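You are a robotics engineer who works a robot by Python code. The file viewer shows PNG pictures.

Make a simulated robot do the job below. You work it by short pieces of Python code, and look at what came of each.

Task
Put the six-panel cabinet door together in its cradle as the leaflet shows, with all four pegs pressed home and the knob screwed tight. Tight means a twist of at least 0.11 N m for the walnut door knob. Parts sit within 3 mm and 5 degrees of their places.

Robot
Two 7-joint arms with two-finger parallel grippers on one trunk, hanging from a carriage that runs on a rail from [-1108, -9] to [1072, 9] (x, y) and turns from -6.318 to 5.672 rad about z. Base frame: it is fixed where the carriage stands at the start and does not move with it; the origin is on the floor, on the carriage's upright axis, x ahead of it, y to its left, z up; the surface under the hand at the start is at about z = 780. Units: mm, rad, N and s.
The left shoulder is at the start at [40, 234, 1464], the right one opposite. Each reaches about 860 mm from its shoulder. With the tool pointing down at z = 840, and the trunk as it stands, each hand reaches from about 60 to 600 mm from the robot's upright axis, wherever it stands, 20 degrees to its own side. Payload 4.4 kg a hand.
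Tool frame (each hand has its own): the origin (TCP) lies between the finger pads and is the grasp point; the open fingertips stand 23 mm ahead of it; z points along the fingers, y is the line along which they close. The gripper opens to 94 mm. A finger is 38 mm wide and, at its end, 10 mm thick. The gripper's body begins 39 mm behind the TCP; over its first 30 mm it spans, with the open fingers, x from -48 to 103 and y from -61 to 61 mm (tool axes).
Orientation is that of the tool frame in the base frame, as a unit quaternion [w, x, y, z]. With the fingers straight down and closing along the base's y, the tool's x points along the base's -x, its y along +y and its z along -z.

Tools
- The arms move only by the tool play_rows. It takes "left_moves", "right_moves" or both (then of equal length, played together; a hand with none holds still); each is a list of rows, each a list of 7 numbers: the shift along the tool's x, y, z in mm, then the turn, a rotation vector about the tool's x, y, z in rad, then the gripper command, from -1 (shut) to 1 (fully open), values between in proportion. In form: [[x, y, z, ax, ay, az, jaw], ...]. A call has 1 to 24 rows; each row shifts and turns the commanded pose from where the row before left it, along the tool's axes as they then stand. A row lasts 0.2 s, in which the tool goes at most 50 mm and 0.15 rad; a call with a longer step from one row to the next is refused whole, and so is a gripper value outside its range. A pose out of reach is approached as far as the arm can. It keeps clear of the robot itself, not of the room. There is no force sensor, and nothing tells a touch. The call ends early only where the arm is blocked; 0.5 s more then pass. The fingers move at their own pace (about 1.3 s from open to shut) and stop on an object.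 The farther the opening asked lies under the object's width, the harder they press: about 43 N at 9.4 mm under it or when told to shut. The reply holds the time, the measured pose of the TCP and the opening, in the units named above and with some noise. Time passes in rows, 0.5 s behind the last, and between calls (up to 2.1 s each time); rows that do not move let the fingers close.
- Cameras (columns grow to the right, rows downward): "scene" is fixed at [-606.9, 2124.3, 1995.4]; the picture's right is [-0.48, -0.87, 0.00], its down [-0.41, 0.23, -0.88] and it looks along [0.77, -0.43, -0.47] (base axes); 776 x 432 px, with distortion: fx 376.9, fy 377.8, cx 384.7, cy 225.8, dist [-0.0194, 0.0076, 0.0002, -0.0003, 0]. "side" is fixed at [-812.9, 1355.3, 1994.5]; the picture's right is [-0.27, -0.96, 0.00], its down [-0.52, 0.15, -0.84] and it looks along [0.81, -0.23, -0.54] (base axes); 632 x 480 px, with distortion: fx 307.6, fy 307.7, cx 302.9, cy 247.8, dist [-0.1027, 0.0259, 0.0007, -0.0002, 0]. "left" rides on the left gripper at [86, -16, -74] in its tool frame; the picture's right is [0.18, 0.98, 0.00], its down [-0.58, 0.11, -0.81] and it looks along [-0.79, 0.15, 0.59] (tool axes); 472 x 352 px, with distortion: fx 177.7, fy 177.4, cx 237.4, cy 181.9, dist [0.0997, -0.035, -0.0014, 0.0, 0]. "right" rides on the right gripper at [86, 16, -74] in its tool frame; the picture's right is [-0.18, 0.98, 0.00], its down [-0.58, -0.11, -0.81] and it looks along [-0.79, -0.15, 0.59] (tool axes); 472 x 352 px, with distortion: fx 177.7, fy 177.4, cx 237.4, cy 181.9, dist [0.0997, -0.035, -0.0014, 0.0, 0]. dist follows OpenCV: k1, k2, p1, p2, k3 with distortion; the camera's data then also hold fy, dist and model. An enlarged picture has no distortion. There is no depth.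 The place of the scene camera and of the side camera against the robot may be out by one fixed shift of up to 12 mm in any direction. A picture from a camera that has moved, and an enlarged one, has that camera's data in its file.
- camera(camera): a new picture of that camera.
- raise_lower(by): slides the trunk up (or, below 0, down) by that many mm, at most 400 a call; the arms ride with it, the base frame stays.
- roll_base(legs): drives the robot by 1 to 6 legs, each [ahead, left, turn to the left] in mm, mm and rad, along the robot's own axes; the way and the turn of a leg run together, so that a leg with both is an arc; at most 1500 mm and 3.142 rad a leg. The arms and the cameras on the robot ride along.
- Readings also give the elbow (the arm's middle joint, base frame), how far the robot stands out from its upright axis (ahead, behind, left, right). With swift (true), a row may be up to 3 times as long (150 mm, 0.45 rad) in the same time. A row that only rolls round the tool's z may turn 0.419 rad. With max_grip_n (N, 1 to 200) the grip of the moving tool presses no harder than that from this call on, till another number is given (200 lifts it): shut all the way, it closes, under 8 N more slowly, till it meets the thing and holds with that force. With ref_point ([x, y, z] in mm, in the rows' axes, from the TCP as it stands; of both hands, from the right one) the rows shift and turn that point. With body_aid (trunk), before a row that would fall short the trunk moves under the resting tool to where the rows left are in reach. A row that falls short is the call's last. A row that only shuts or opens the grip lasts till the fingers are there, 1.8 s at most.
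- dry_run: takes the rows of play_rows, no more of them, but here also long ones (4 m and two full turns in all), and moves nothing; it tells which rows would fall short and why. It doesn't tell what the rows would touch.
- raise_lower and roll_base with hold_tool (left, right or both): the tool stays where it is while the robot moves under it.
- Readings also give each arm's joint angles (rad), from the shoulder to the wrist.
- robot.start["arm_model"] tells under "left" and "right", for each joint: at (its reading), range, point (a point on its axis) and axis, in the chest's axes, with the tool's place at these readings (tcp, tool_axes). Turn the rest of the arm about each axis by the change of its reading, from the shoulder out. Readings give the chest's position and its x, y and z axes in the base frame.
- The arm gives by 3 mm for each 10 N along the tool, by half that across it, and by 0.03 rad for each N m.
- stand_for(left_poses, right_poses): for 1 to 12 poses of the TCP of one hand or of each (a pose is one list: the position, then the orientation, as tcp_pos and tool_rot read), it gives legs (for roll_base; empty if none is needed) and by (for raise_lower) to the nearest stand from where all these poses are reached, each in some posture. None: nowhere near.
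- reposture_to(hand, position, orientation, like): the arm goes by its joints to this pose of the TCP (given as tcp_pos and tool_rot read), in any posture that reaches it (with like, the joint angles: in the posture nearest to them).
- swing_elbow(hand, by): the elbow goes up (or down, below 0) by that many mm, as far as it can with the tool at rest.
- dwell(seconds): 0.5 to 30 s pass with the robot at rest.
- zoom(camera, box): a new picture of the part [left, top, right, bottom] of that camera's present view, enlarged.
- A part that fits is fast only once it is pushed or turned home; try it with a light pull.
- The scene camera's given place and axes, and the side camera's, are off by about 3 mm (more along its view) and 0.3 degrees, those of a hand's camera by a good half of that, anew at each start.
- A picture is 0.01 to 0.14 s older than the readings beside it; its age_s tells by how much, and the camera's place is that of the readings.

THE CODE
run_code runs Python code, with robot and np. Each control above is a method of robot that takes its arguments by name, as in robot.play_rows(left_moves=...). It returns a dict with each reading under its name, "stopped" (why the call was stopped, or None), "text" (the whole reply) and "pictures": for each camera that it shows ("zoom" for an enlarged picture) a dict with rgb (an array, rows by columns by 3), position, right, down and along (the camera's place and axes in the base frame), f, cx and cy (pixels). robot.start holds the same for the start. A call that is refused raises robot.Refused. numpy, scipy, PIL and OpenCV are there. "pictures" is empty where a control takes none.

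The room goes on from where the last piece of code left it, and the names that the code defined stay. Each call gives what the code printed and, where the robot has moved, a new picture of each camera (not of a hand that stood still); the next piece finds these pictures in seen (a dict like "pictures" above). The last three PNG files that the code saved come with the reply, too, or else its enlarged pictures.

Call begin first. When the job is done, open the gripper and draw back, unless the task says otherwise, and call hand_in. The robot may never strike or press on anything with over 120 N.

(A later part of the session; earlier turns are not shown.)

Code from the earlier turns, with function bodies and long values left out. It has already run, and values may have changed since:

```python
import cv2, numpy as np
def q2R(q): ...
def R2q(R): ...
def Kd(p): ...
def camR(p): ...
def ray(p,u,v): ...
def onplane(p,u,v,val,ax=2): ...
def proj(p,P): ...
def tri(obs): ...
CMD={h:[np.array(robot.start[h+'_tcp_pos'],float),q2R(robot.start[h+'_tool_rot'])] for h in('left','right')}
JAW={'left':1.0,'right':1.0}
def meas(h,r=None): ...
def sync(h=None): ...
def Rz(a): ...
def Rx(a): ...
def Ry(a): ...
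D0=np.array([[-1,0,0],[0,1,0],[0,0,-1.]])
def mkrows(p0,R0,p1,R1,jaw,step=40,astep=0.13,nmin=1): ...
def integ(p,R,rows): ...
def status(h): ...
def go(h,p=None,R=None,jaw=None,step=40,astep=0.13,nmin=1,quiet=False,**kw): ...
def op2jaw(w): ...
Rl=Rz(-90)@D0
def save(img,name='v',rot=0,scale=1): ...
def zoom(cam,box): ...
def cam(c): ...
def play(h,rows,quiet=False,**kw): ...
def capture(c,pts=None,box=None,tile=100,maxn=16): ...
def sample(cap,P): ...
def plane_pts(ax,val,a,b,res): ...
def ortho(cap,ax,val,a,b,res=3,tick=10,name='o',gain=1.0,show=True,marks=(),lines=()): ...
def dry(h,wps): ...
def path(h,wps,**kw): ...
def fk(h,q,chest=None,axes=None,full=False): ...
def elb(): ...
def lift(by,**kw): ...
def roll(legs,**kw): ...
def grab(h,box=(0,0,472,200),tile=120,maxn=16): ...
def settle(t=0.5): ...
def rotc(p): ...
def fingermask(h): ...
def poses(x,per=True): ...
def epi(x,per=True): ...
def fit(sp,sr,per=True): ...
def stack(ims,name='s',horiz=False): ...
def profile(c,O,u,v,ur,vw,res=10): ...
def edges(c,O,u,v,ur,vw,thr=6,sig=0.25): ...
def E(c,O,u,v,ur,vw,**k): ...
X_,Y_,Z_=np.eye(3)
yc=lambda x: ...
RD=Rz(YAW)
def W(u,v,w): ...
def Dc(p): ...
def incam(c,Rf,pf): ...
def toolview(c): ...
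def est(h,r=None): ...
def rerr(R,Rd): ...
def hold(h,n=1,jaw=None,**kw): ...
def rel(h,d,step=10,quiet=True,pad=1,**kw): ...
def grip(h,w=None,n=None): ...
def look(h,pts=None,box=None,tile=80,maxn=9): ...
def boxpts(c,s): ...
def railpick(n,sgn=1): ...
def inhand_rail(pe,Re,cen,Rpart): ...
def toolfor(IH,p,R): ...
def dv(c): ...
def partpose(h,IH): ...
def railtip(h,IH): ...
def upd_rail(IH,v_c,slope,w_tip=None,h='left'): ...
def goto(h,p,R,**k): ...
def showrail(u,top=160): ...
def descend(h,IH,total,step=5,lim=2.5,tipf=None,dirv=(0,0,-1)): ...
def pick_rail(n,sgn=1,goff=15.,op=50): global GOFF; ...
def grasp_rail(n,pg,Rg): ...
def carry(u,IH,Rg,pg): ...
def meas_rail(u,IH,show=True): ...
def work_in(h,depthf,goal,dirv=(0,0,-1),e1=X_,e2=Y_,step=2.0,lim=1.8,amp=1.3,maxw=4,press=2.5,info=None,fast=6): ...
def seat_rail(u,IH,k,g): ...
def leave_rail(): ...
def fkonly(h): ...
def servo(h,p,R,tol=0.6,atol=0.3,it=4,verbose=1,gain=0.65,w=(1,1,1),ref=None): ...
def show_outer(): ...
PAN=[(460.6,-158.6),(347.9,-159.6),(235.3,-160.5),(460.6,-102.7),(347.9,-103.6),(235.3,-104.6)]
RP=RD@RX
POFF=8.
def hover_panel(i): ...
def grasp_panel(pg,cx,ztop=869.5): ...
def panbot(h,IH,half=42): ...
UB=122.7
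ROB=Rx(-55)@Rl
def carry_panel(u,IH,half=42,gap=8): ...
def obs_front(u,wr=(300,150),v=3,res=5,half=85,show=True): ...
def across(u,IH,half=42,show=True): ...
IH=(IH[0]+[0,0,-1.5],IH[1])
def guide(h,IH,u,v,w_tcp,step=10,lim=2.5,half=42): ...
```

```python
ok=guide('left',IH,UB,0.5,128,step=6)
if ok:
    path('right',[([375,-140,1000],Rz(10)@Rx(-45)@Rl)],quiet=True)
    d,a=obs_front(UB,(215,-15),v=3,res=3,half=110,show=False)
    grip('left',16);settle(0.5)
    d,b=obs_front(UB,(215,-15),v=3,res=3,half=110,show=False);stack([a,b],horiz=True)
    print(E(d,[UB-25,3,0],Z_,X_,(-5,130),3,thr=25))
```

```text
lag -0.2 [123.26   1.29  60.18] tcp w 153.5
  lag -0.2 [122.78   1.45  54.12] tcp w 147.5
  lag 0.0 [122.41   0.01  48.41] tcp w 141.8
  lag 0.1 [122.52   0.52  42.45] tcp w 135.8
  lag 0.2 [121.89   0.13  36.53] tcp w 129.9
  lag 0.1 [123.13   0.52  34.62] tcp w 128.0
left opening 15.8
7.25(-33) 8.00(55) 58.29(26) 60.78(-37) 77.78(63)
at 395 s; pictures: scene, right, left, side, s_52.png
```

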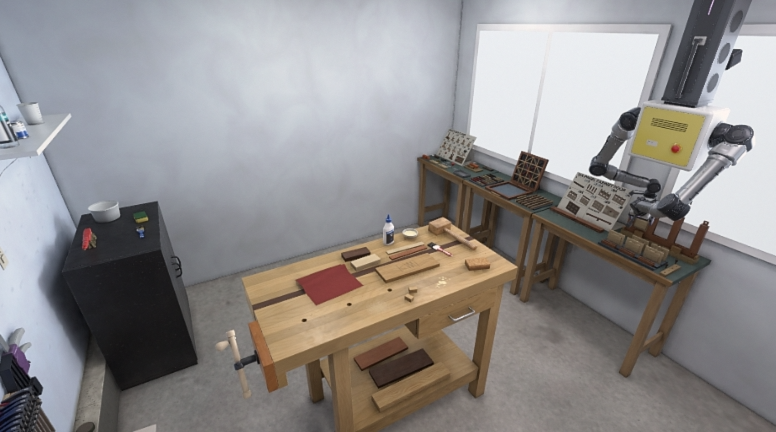

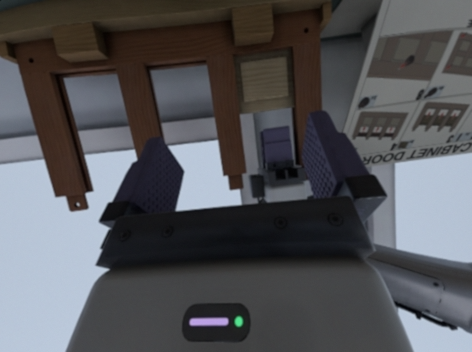

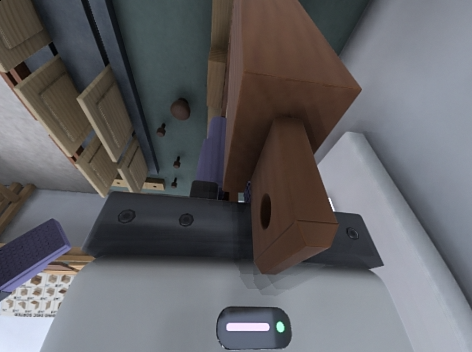

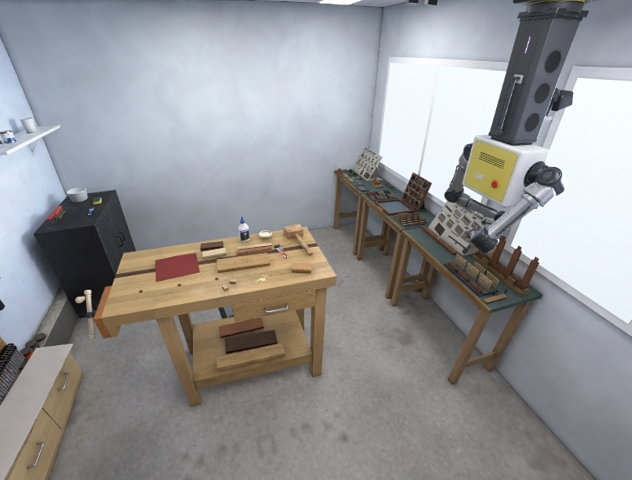

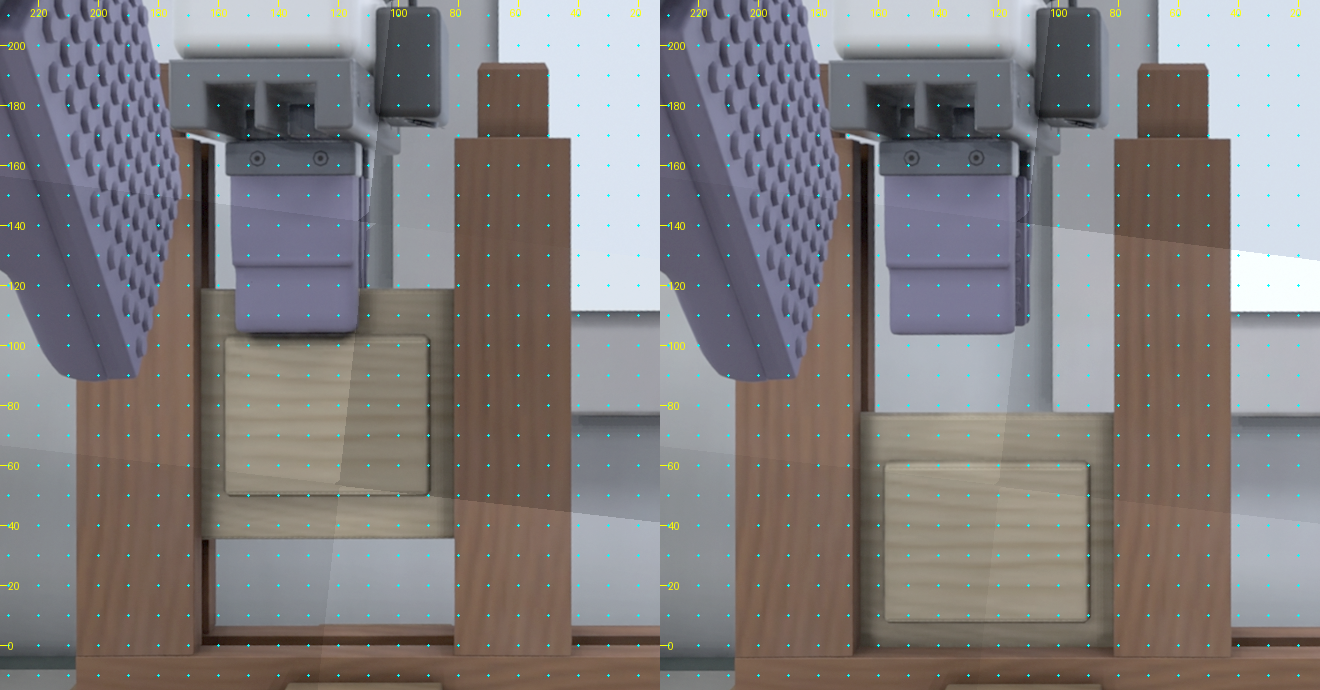

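```python
def leave_bay():
    pe,_=est('left');rel('left',[0,0,232-Dc(pe)[2]],step=15)
def park_right(): return path('right',[([CMD['right'][0][0]-40,-130,1060],Rx(-45)@Rl),([90,-150,1060],Rx(-45)@Rl)],quiet=True)
def hover_panel(i,show=False):
    x,y=PAN[i];JAW['left']=op2jaw(30);pg=np.array([x+POFF,y,880.]);p0=CMD['left'][0]
    if not path('left',[([p0[0],-225,p0[2]],RP),([pg[0],-200,1020],RP),(pg+[0,0,110],RP),(pg+[0,0,45],RP)],quiet=True): return
    servo('left',pg+[0,0,45],RP,tol=0.8,it=2)
    c=look('left',boxpts([x,y,869],[55,12,0]),maxn=4)
    if show: _=ortho(c,2,870.5,(x+65,x-65),(y-20,y+20),res=8,tick=5,gain=1.2)
    print('y',E(c,[x+30,0,870.5],Y_,X_,(y-6,y+8),8,thr=12),'| x',E(c,[0,y+0.8,870.5],X_,Y_,(x+42,x+53),1,thr=14),E(c,[0,y+0.4,870.5],X_,Y_,(x-55,x-40),1,thr=20),'expect',y+0.25,x+48.5,x-48.5)
    return pg
def bring_obs(u,z=1060):
    x=W(u,0,0)[0];return path('right',[([x-45,-140,z],Rz(10)@ROB)],quiet=True)
leave_bay();park_right()
pg=hover_panel(1,True);elb()
```

```text
left servo it 2 at [ 356.06 -158.92  924.63] err [ 0.16  0.68 -0.37] ref err [ 0.16  0.68 -0.37] rot [ 0.04  0.21 -0.04] open 30.0
y -165.39(23) -161.80(77) -160.57(54) -155.97(18) -155.25(-14) -154.06(-75) -152.63(50) | x 395.60(-31) 397.77(-16) 399.47(-16) 299.86(162) expect -159.35 396.4 299.4
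elbows [647.5, -46.5, 1193.7] [-90.2, 203.3, 1307.8] out [273.0, 287.0, 422.0, 460.0] chest [297.2, 2.4, 1549.3] trunk [-767.0, 3.0]
at 402 s; pictures: scene, right, left, side, o_53.png
```

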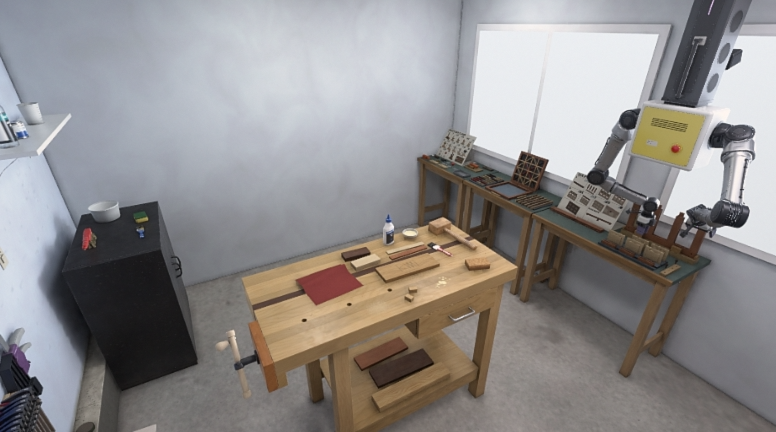

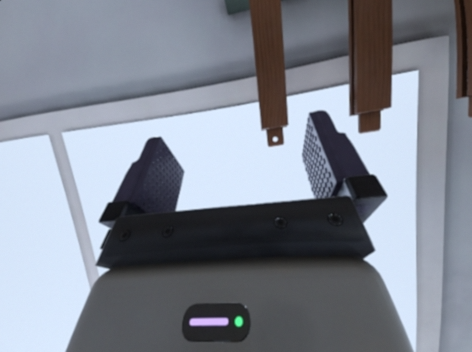

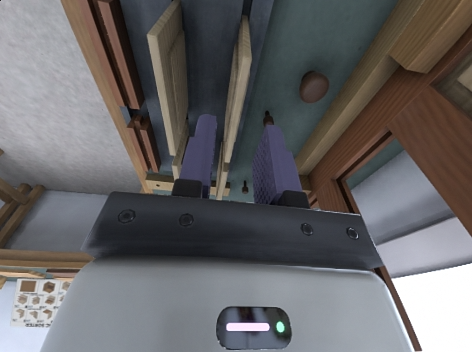

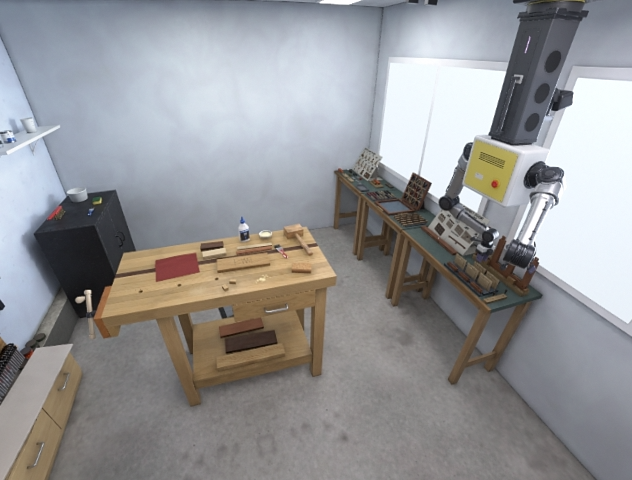

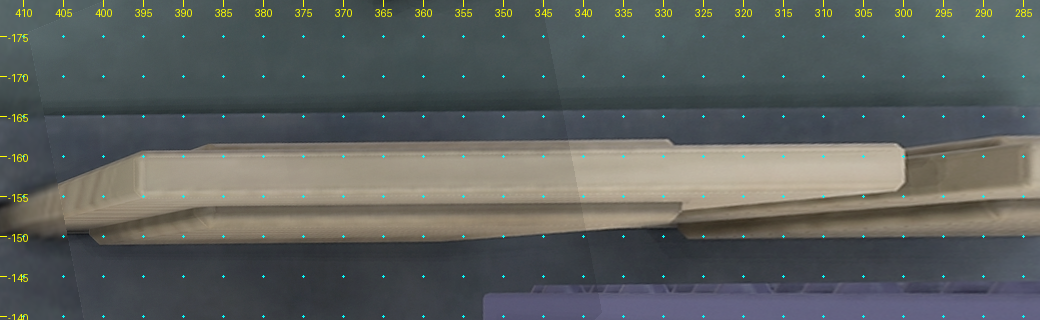

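```python
def meas_front(u,IH,half=42,wd=96.8,wpart=None,show=True):
    wb=panbot('left',IH,half)[0][2]
    d,_=obs_front(u,(wb+2*half+12,160),v=0,show=show,res=4);cu,cv,cw=d['pos']
    sl=lambda x:abs(x-cu)/cv*3
    def strongest(es,lo,hi):
        es=[e for e in es if lo<e[0]<hi];return max(es,key=lambda e:abs(e[1]))[0] if es else np.nan
    es=edges(d,[0,0,178],X_,Z_,(u-60,u+60),3,thr=20);a=strongest(es,u-53,u-45);b=strongest(es,u+45,u+53);a-=sl(a);b+=sl(b)
    res=[]
    for w in (wpart or (wb+8,wb+2*half-10)):
        es=edges(d,[0,0,w],X_,Z_,(u-60,u+60),2.5,thr=14);l=strongest(es,u-wd/2-3.5,u-wd/2+3.5);r_=strongest(es,u+wd/2-3.5,u+wd/2+3.5);l+=sl(l);r_-=sl(r_);res.append((w,(l+r_)/2,r_-l))
    print('gap centre %.2f width %.2f'%((a+b)/2,b-a),'part (w,centre,width)',np.array(res).round(2).tolist())
    return (a+b)/2,res,d
pg=pg+[-0.3,1.0,0]
IH=grasp_panel(pg,347.7,871.0);print(IH[0])
UB=0.
if carry_panel(UB,IH) and bring_obs(UB):
    gc,res,d=meas_front(UB,IH);print(panbot('left',IH))
    dl=across(UB,IH)
```

```text
left servo it 2 at [ 355.28 -157.83  880.63] err [-0.32  0.77  0.63] ref err [-0.32  0.77  0.63] rot [ 0.02  0.21 -0.14] open 30.0
left opening 4.6
[-7.39  0.   51.65]
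left servo it 2 at [ 321.99 -314.67 1147.22] err [ 0.06 -0.63  1.1 ] ref err [ 0.06 -0.63  1.1 ] rot [-0.02 -0.07 -0.08] open 4.6
left t 411.2 p [ 322.4 -314.7 1145.4] err [0.59 0.31 1.44] rot err(deg) [ 0.   -0.1  -0.03] open 4.6 J [ 0.62  0.36 -1.31  2.03  0.71 -1.79 -0.14] stop None
elbows [637.7, -248.2, 1258.9] [-86.4, 203.1, 1311.2] out [366.0, 287.0, 407.0, 460.0] chest [297.2, 2.4, 1549.1] trunk [-767.0, 3.0]
gap centre 1.63 width 101.35 part (w,centre,width) [[211.26, -0.33, 96.67], [277.26, -0.32, 96.6]]
(array([ -1.02,   0.18, 203.26]), array([ 0.03,  0.05, -0.13]))
part -3.24(164) -2.54(-31) 2.88(-131) 3.56(46) 6.80(-56) | rail -10.43(119) -9.89(-51) -4.68(76) -3.38(-58) 1.96(18) 2.61(-12) 3.97(32) 4.47(-46) 11.51(17) 12.12(-10) 13.14(-17)
at 413 s; pictures: scene, right, left, side, o_54.png, s_55.png
```

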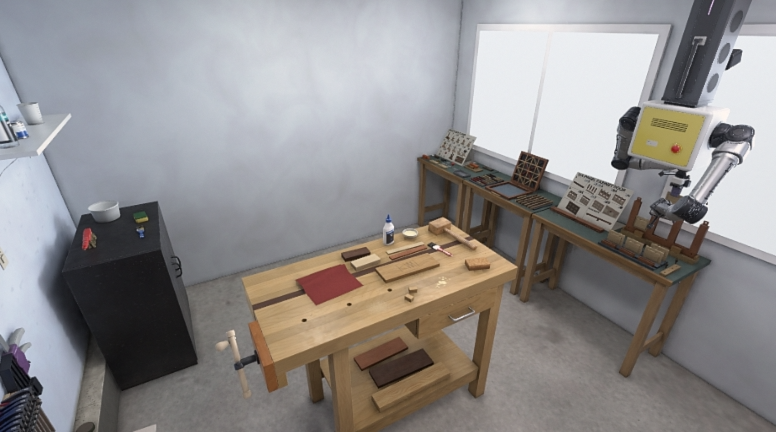

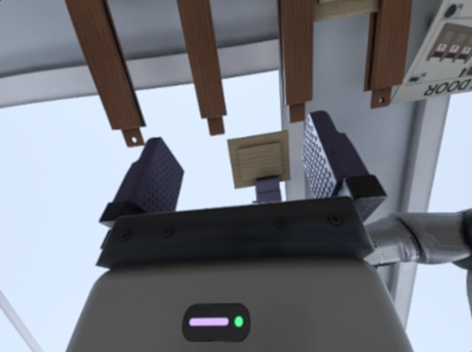

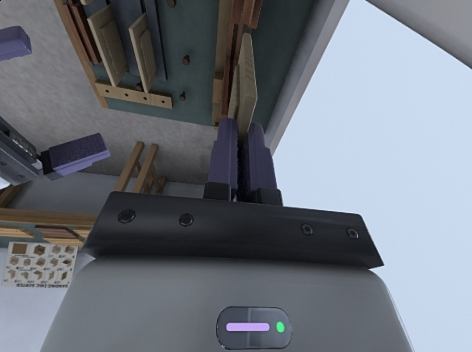

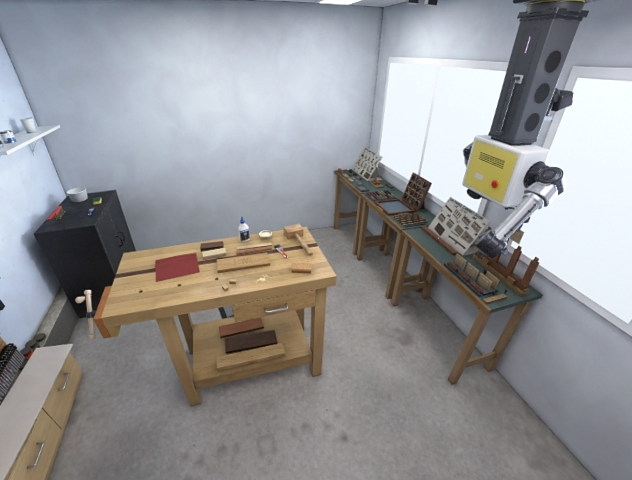

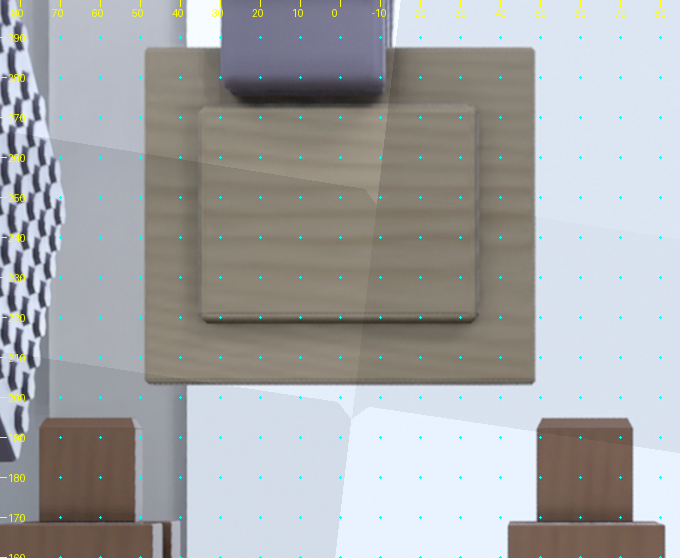

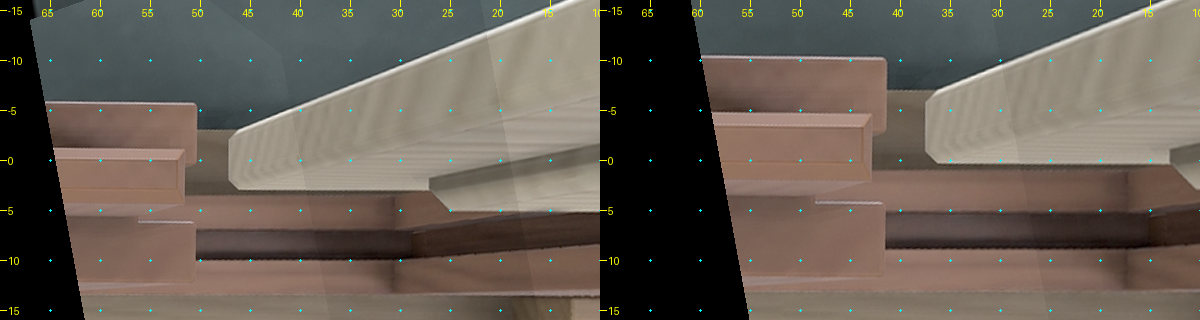

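```python
def meas_front(u,IH,half=42,wd=96.8,wpart=None,show=True):
    wb=panbot('left',IH,half)[0][2]
    d,_=obs_front(u,(wb+2*half+12,160),v=0,show=show,res=4);cu,cv,cw=d['pos']
    sl=lambda x:abs(x-cu)/cv*3
    def strongest(es,lo,hi):
        es=[e for e in es if lo<e[0]<hi];return max(es,key=lambda e:abs(e[1]))[0] if es else np.nan
    es=edges(d,[0,3,174],X_,Z_,(u-80,u+80),2,thr=12);a=strongest(es,u-76,u-70);b=strongest(es,u+70,u+76)
    a2=strongest(es,u-53,u-45);b2=strongest(es,u+45,u+53)
    res=[]
    for w in (wpart or (wb+8,wb+2*half-10)):
        es=edges(d,[0,0,w],X_,Z_,(u-60,u+60),2.5,thr=14);l=strongest(es,u-wd/2-3.5,u-wd/2+3.5);r_=strongest(es,u+wd/2-3.5,u+wd/2+3.5);l+=sl(l);r_-=sl(r_);res.append((w,(l+r_)/2,r_-l))
    gc=np.nanmean([a+73.05,b-73.05])
    print('tenon outer',a,b,'inner',a2,b2,'gap centre %.2f'%gc,'part (w,centre,width)',np.array(res).round(2).tolist())
    return gc,res,d
def feed(u,IH,du,dvv,half=42,w_end=128):
    p0=panbot('left',IH,half)[0];tu,tv=p0[0]+du,p0[1]+dvv
    rel('left',[du,dvv,-(p0[2]-197)],step=4)
    b0=CMD['left'][0][2]-est('left')[0][2]
    while True:
        pb=panbot('left',IH,half)[0]
        if pb[2]<158: break
        st=2.5 if (pb[2]>188 or pb[2]<174) else 5
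        corr=np.clip(0.4*(np.array([tu,tv])-pb[:2]),-0.5,0.5);rel('left',[corr[0],corr[1],-st],step=2.5)
        lag=b0-(CMD['left'][0][2]-est('left')[0][2]);print('  lag %.1f'%lag,panbot('left',IH,half)[0]-[tu,tv,0])
        if lag>2.5: print('BLOCKED');return False,tu,tv
    return True,tu,tv
ok,tu,tv=feed(UB,IH,0.85,0.7)
d,_=obs_front(UB,(270,140),res=4)
```

```text
lag -0.5 [ -0.1   -0.3  194.36]
  lag -0.6 [  0.4    0.48 191.75]
  lag -1.2 [ -0.03  -0.44 188.7 ]
  lag -1.4 [ -0.77  -0.19 185.95]
  lag -1.8 [  0.92   0.4  180.63]
  lag -1.7 [  0.63   0.27 175.64]
  lag -2.0 [ -0.98   0.17 170.37]
  lag -1.2 [ -1.24   0.28 168.69]
  lag -1.5 [  0.29  -0.91 165.88]
  lag -0.3 [  0.43   0.47 164.57]
  lag -0.7 [ -0.27   0.34 161.68]
  lag -0.8 [ -0.23   0.31 159.1 ]
  lag -1.4 [  0.05  -0.37 155.99]
at 424 s; pictures: scene, left, side, o_56.png
```

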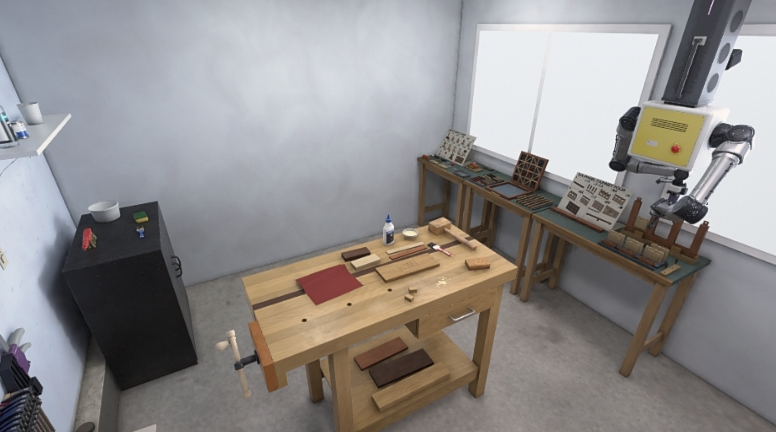

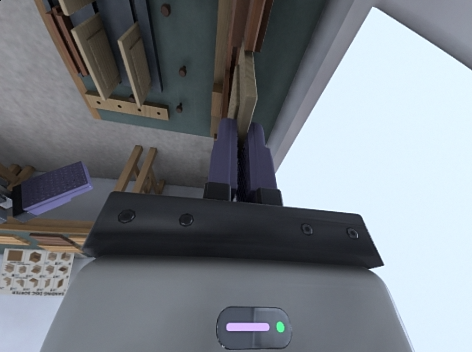

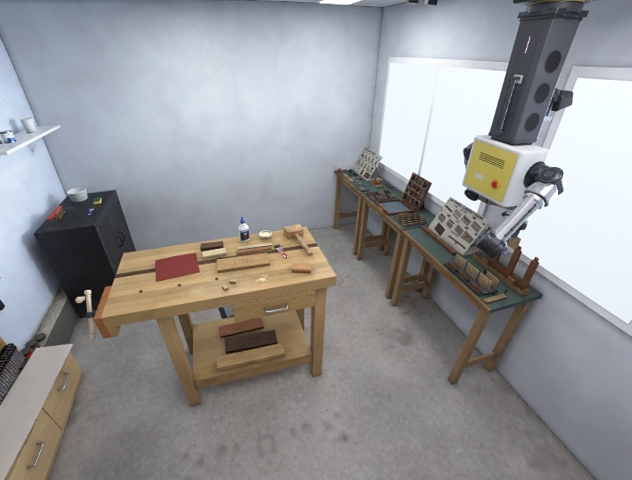

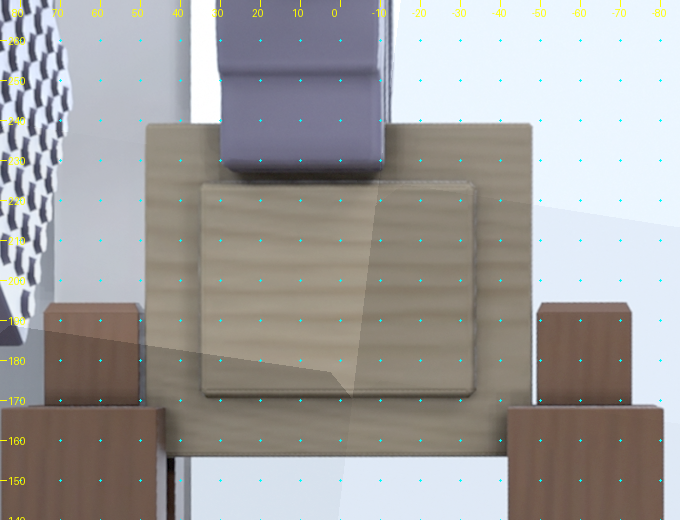

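```python
def finish_bay(u,IH,tu,tv,half=42,w_end=128,op=16):
    if not guide('left',IH,tu,tv,w_end,step=10,half=half): return False
    x=W(u,0,0)[0];path('right',[([x-55,-140,1000],Rz(10)@Rx(-45)@Rl)],quiet=True)
    grip('left',op);settle(0.5)
    d,b=obs_front(u,(200,-15),v=3,res=3,half=100,show=True)
    print(E(d,[u-25,3,0],Z_,X_,(-5,190),3,thr=25));return True
if finish_bay(UB,IH,tu,tv):
    leave_bay();park_right();rel('left',[0,90,0],step=30)
    r=roll([[0,-120,0]])
    pg=hover_panel(2);elb()
```

```text
lag 0.6 [  0.63   1.57 146.61] tcp w 240.2
  lag 1.1 [ -0.5   -0.43 137.12] tcp w 230.8
  lag 0.8 [ -0.05  -0.   126.79] tcp w 220.4
  lag 0.9 [  0.5   -0.13 116.91] tcp w 210.5
  lag 1.0 [ -0.43   0.46 107.02] tcp w 200.7
  lag 1.7 [-1.18  1.4  97.65] tcp w 191.3
  lag 2.2 [-0.73  1.36 88.14] tcp w 181.8
  lag 1.7 [-0.41  1.29 77.69] tcp w 171.3
  lag 1.5 [-0.36  1.51 67.45] tcp w 161.1
  lag 1.7 [ 0.59  0.24 57.72] tcp w 151.3
  lag 0.9 [ 0.35  0.81 46.92] tcp w 140.6
  lag 1.6 [ 0.38  0.72 37.58] tcp w 131.2
  lag 1.6 [-1.67  0.9  34.35] tcp w 128.0
left opening 16.0
-3.62(-26) 7.51(-36) 8.27(59) 9.34(25) 58.71(32) 61.11(-43) 77.27(62) 87.04(-50) 111.56(230) 163.25(-69) 164.65(33) 172.68(-160) 175.82(-88)
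None [178.9, -1.3, -1.558]
elbows [528.2, -192.4, 1227.4] [-202.1, 209.2, 1307.2] out [279.0, 293.0, 411.0, 452.0] chest [177.4, 0.5, 1548.9] trunk [-767.0, 3.0]
left servo it 0 at [ 242.53 -160.71  925.53] err [-0.77 -0.21  0.53] ref err [-0.77 -0.21  0.53] rot [-0.01  0.07 -0.17] open 29.7
y -163.85(80) -162.70(47) -158.10(14) -157.41(-19) -156.14(-60) -154.70(45) -153.60(-15) -153.04(-15) | x 284.14(-41) 188.19(117) expect -160.25 283.8 186.8
elbows [541.6, -123.0, 1208.6] [-202.1, 209.2, 1307.2] out [273.0, 293.0, 429.0, 451.0] chest [177.0, 0.4, 1548.9] trunk [-767.0, 3.0]
at 447 s; pictures: scene, right, left, side, o_57.png
```

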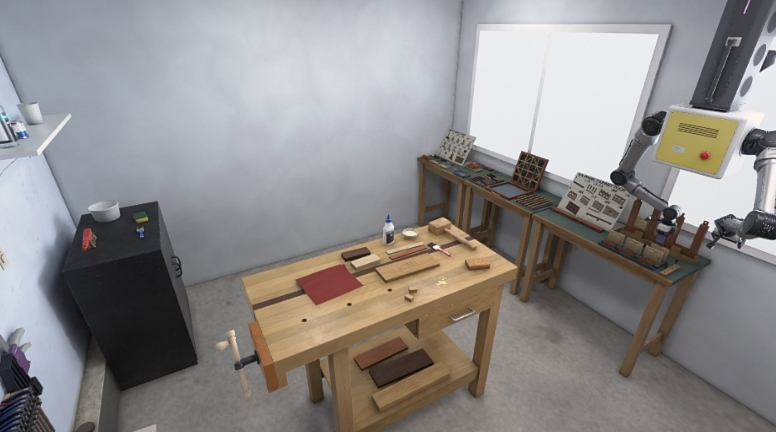

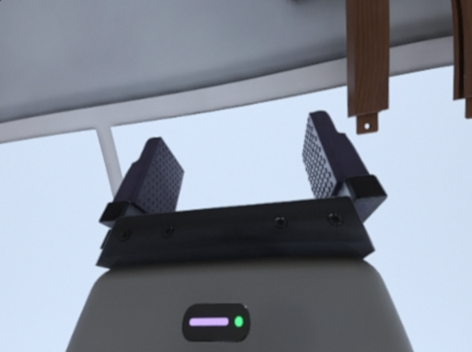

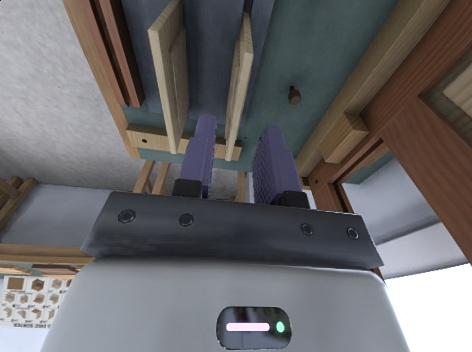

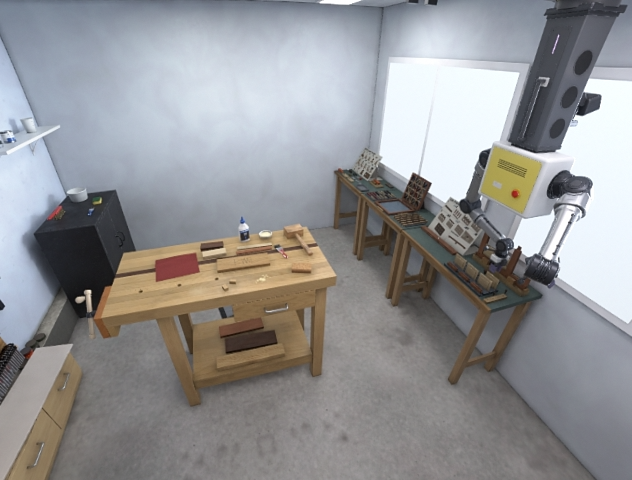

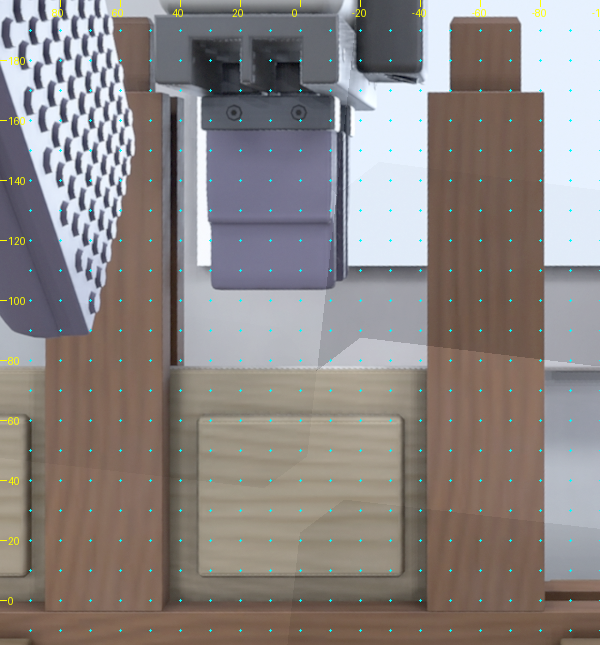

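```python
pg=pg+[0.6,0.0,0]
IH=grasp_panel(pg,236.1,871.0);print(IH[0])
UB=-122.7
if carry_panel(UB,IH) and bring_obs(UB):
    gc,res,d=meas_front(UB,IH);print(panbot('left',IH))
    dl=across(UB,IH)
```

```text
left servo it 1 at [ 243.78 -160.62  880.5 ] err [-0.12 -0.12  0.5 ] ref err [-0.12 -0.12  0.5 ] rot [ 0.01  0.06 -0.14] open 29.7
left opening 5.2
[-7.62  0.   51.51]
left servo it 1 at [ 199.3  -314.96 1146.35] err [-0.03  0.12  0.35] ref err [-0.03  0.12  0.35] rot [ 0.05  0.01 -0.15] open 5.2
left t 455.9 p [ 200.  -315.5 1145.9] err [ 0.21 -0.47  0.78] rot err(deg) [-0.    0.05 -0.14] open 5.2 J [ 0.69  0.37 -1.39  2.03  0.76 -1.74 -0.07] stop None
elbows [521.5, -268.3, 1276.0] [-202.1, 209.2, 1307.2] out [370.0, 293.0, 406.0, 451.0] chest [177.0, 0.5, 1548.9] trunk [-767.0, 3.0]
tenon outer -195.73 -49.21 inner -171.87 -73.06 gap centre -122.47 part (w,centre,width) [[211.49, -121.87, 96.77], [277.49, -124.41, 96.59]]
(array([-124.54,    0.95,  203.49]), array([ 0.05,  0.05, -0.2 ]))
part -4.06(61) -2.94(147) -2.31(-82) 2.92(20) 4.21(-88) 7.32(-68) | rail -10.18(99) -9.65(-61) -4.38(83) -3.04(-106) 0.63(27) 2.26(15) 2.89(-12) 4.20(20) 4.73(-40) 11.78(16) 12.37(-10) 13.48(-71) 14.19(50)
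at 458 s; pictures: scene, right, left, side, o_58.png, s_59.png
```

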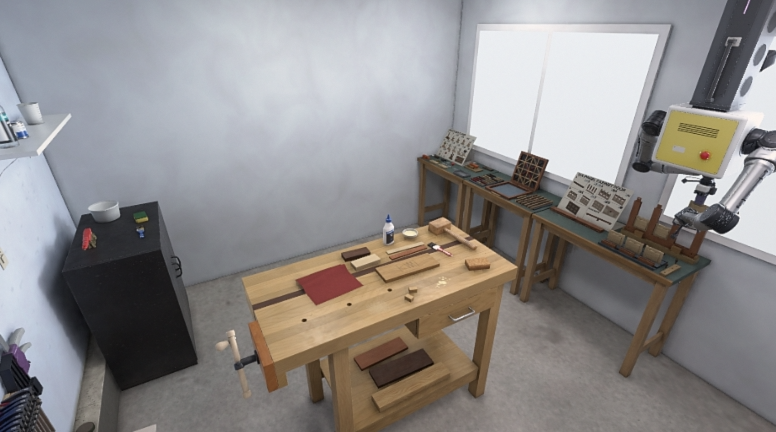

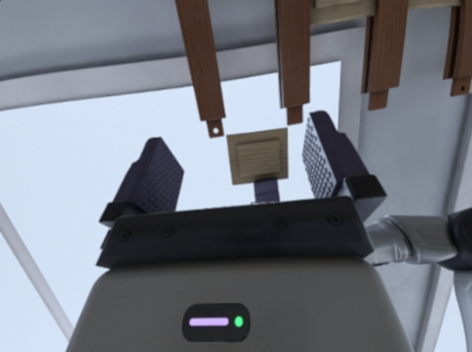

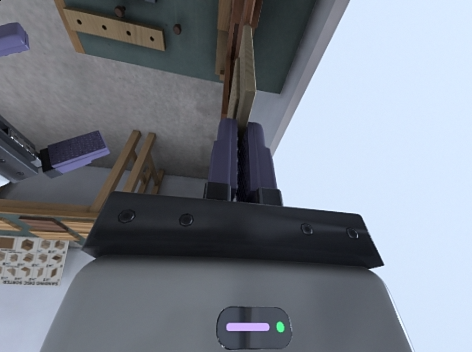

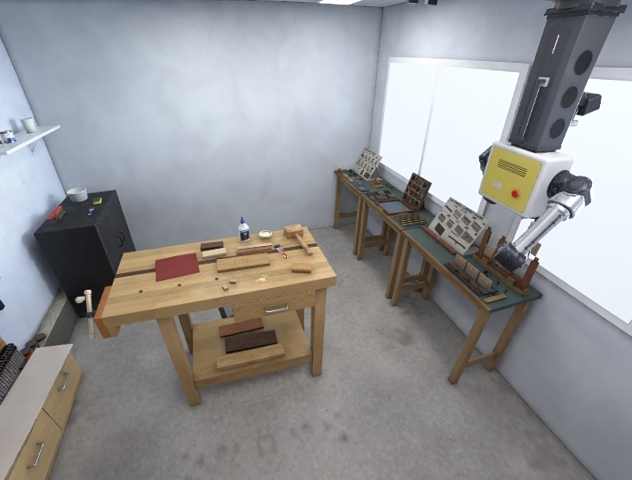

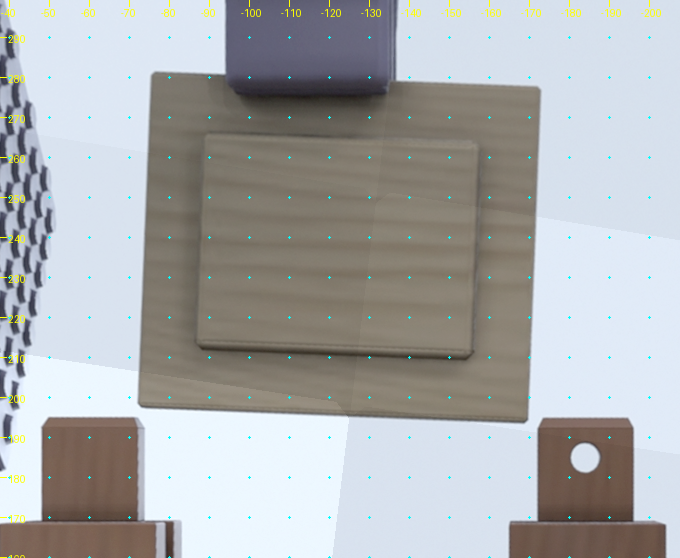

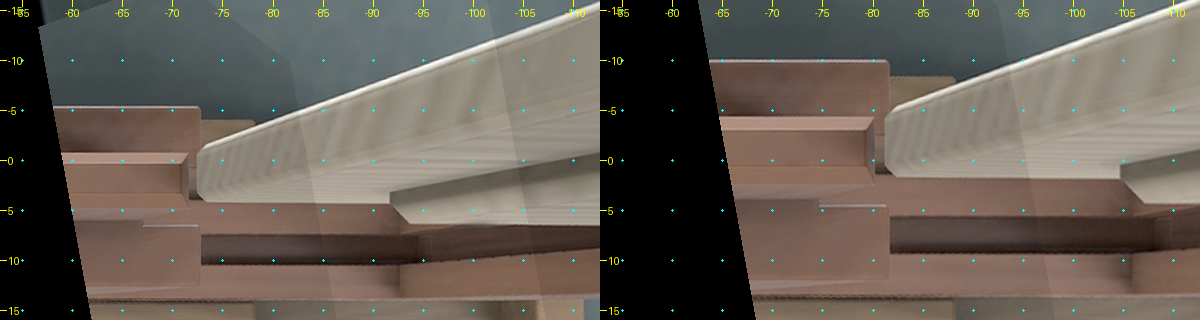

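```python
def upd_panel(IH,u_c,w_c,slope,v_c=None):
    p,R=partpose('left',IH);pd=Dc(p);Rd=RD.T@R;cur=Rd[0,2]/Rd[2,2]
    Rn=RD@Ry(np.degrees(slope-cur))@Rd;pd[0]=u_c
    if w_c is not None: pd[2]=w_c
    if v_c is not None: pd[1]=v_c
    pe,Re=est('left');return Re.T@(W(*pd)-pe),Re.T@Rn
IH=upd_panel(IH,-123.1,237.3,-0.0385);print(IH[0],panbot('left',IH))
ph,Rh=toolfor(IH,W(UB,0.6,199+42),RP);goto('left',ph,Rh,nmin=3);hold('left',1)
gc,res,d=meas_front(UB,IH);print(panbot('left',IH))
for u in (UB-40,UB+40): print('u',u,E(d,[u,3,0],Z_,X_,(190,295),3,thr=40))
dl=across(UB,IH)
```

```text
[-6.21  0.   59.7 ] (array([-121.48,    0.95,  195.33]), array([ 0.08, -2.21, -0.19]))
tenon outer -195.62 -49.08 inner -171.77 -72.95 gap centre -122.35 part (w,centre,width) [[206.66, -121.61, 96.67], [272.66, -121.82, 96.69]]
(array([-121.22,    0.05,  198.66]), array([-0.18, -0.18,  0.07]))
u -162.7 198.71(-195) 282.21(138)
u -82.7 199.02(-207) 282.55(175)
part -3.78(195) -3.14(-84) 2.20(23) 3.11(-136) 3.72(42) 7.06(-62) | rail -10.60(95) -10.08(-54) -4.92(75) -3.59(-96) -1.04(11) 1.72(14) 3.78(24) 4.31(-38) 11.35(16) 13.35(-60) 14.09(38)
at 459 s; pictures: scene, left, side, o_60.png, s_61.png
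```

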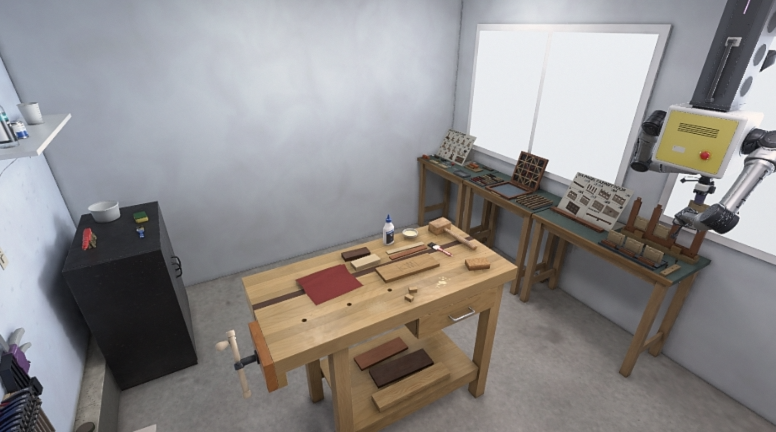

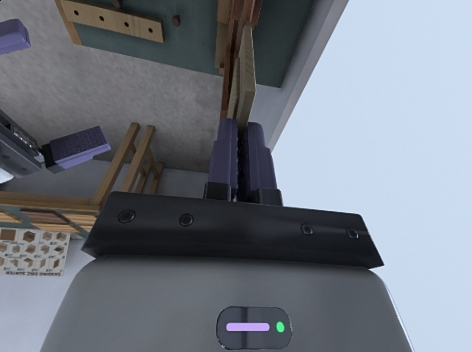

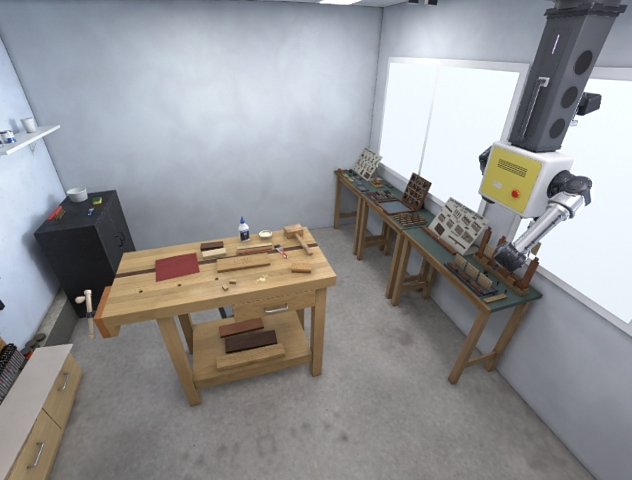

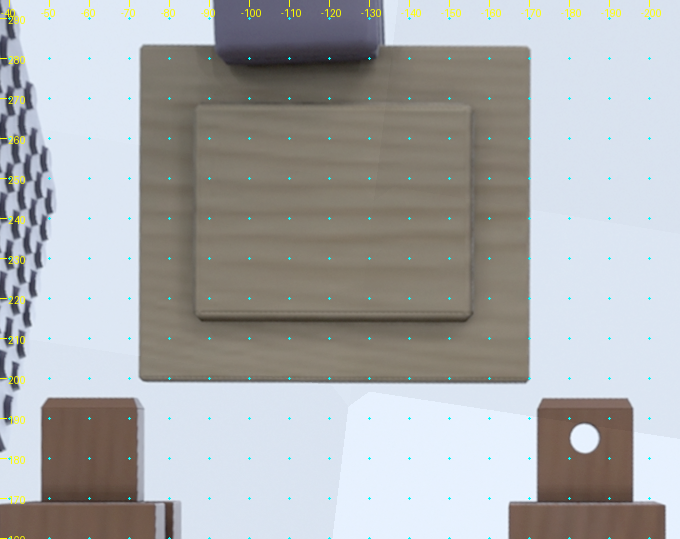

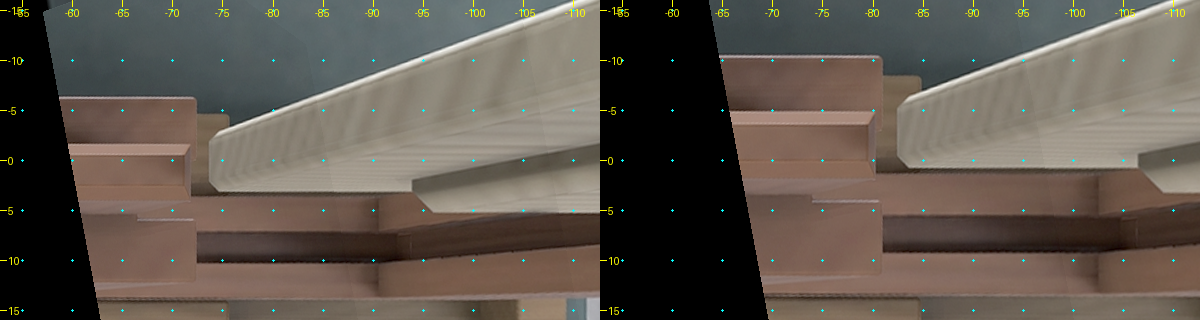

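```python
ok,tu,tv=feed(UB,IH,-0.7,0.3)
if ok:
    d,_=obs_front(UB,(270,140),res=3)
    finish_bay(UB,IH,tu,tv,w_end=131)
```

```text
lag -0.7 [ -0.88   0.99 194.54]
  lag -0.7 [ -0.09  -0.11 192.07]
  lag 0.6 [ -0.34  -0.37 190.86]
  lag -0.4 [  1.53   0.28 187.34]
  lag -0.6 [ -0.28   0.11 182.12]
  lag -0.7 [ -0.37   0.54 177.07]
  lag 0.3 [  0.53  -0.58 173.02]
  lag -1.4 [  1.1    0.03 168.86]
  lag -1.6 [  0.19   0.82 166.12]
  lag -0.5 [ -0.98  -0.39 164.79]
  lag -1.3 [ -0.97  -1.08 161.49]
  lag -0.4 [ -0.71  -0.4  159.87]
  lag -0.4 [ -0.55   0.25 157.32]
  lag -0.1 [-122.17    1.48  147.18] tcp w 248.6
  lag 0.3 [-121.69    0.64  137.6 ] tcp w 239.0
  lag 0.0 [-121.39   -0.6   127.35] tcp w 228.8
  lag 0.1 [-120.96    0.48  117.4 ] tcp w 218.8
  lag 0.5 [-122.18    0.95  107.83] tcp w 209.3
  lag -0.1 [-121.88    1.04   97.22] tcp w 198.6
  lag -0.1 [-121.33    0.38   87.23] tcp w 188.7
  lag -0.0 [-121.39    0.56   77.29] tcp w 178.7
  lag 0.3 [-122.02    1.09   67.61] tcp w 169.0
  lag 1.3 [-121.96   -0.44   58.6 ] tcp w 160.0
  lag 0.7 [-122.39    0.51   47.98] tcp w 149.4
  lag 0.2 [-121.62    0.27   37.54] tcp w 139.0
  lag 0.7 [-121.81    0.27   30.11] tcp w 131.5
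left opening 15.8
7.61(-36) 8.38(57) 58.84(28) 61.22(-37) 77.36(60) 78.29(-29) 86.48(-36) 111.63(234) 177.23(-187) 179.63(-27) 180.29(35) 181.03(-52)
at 486 s; pictures: scene, right, left, side, o_62.png, o_63.png
```

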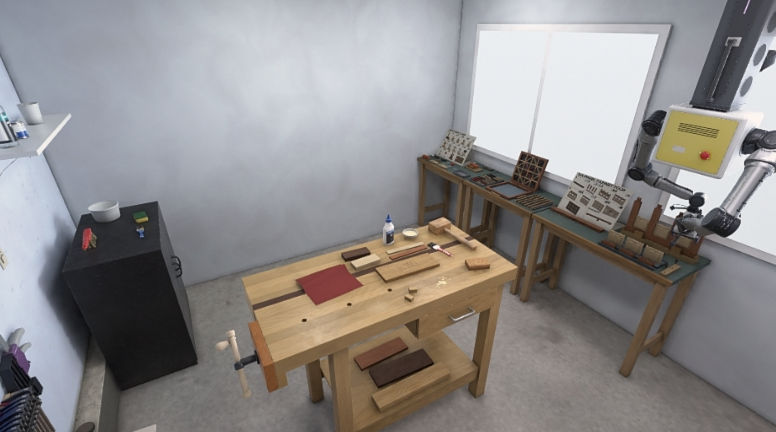

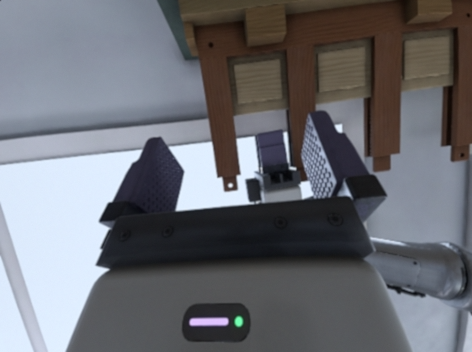

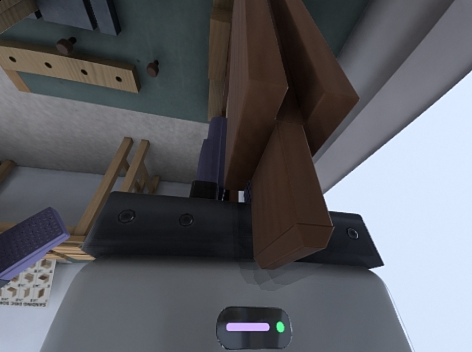

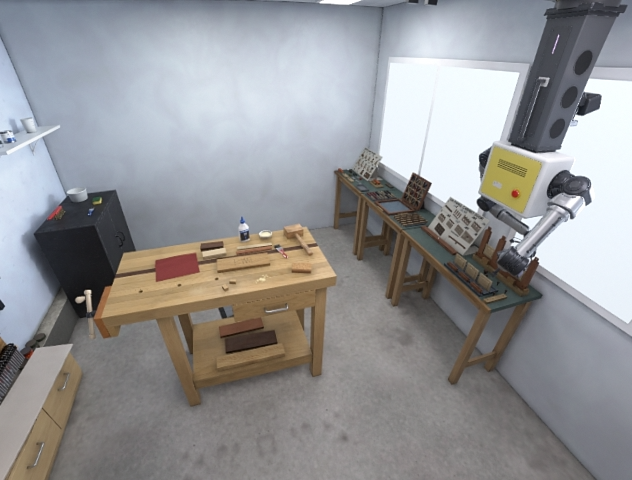

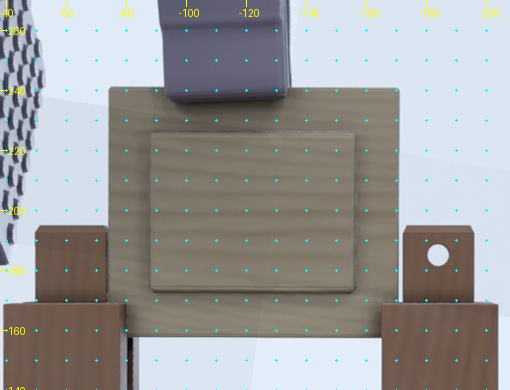

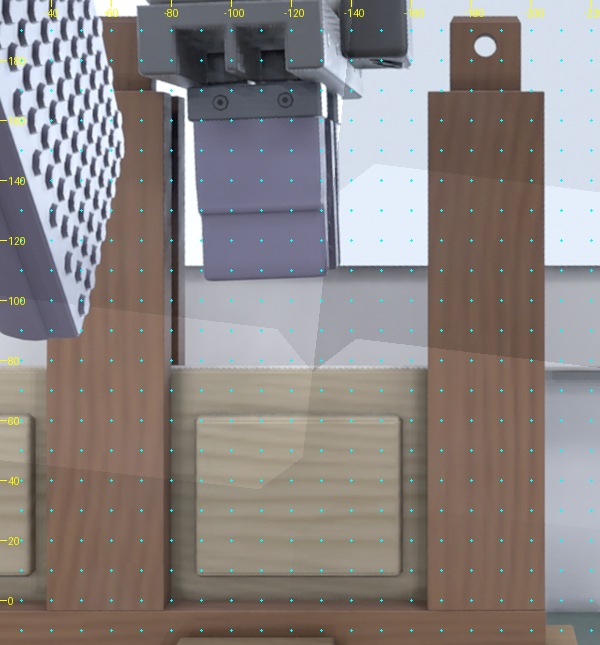

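```python
leave_bay()
path('right',[([100,-130,1060],Rx(-45)@Rl),([-30,-150,1060],Rx(-45)@Rl)],quiet=True)
JAW['left']=op2jaw(34)
p0=CMD['left'][0]
path('left',[([p0[0],-225,p0[2]],RP),([243,-160,1000],RP),([243,-49,940],RP)]);elb()
cm=look('left',boxpts([235,-70,830],[60,45,20]),maxn=6)
path('right',[([20,-90,960],Rz(-10)@Ry(-40)@D0)]);elb()
pe,Re=est('left');c=look('right',boxpts([235,-60,900],[30,90,110]),tile=100,maxn=9)
_=ortho(incam(c,Re,pe),0,-26,(-90,90),(-130,40),res=5,gain=1.5)
_=ortho(c,0,193,(-130,0),(900,770),res=7,gain=1.5)
_=ortho(cm,2,814,(300,170),(-115,-25),res=7,gain=1.3)
```

```text
left t 491.7 p [241.  -48.4 944.7] err [-2.   0.6  4.7] rot err(deg) [-0.    0.34  0.09] open 34.1 J [ 0.18  0.46 -1.77  1.84  0.09 -1.35  0.16] stop None
elbows [551.0, -91.5, 1207.8] [-192.8, 215.4, 1309.6] out [273.0, 298.0, 441.0, 439.0] chest [176.4, 1.2, 1550.6] trunk [-767.0, 3.0]
right t 494.3 p [ 19.5 -90.4 959.1] err [-0.5 -0.4 -0.9] rot err(deg) [ 0.23 -0.06 -0.05] open 93.9 J [-0.    0.9  -1.48  1.87 -0.1  -0.28  0.25] stop None
elbows [551.0, -91.5, 1207.8] [-334.3, -46.8, 1292.2] out [273.0, 94.0, 441.0, 581.0] chest [176.3, 1.3, 1550.6] trunk [-767.0, 3.0]
at 494 s; pictures: scene, right, left, side, o_64.png, o_65.png, o_66.png
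```

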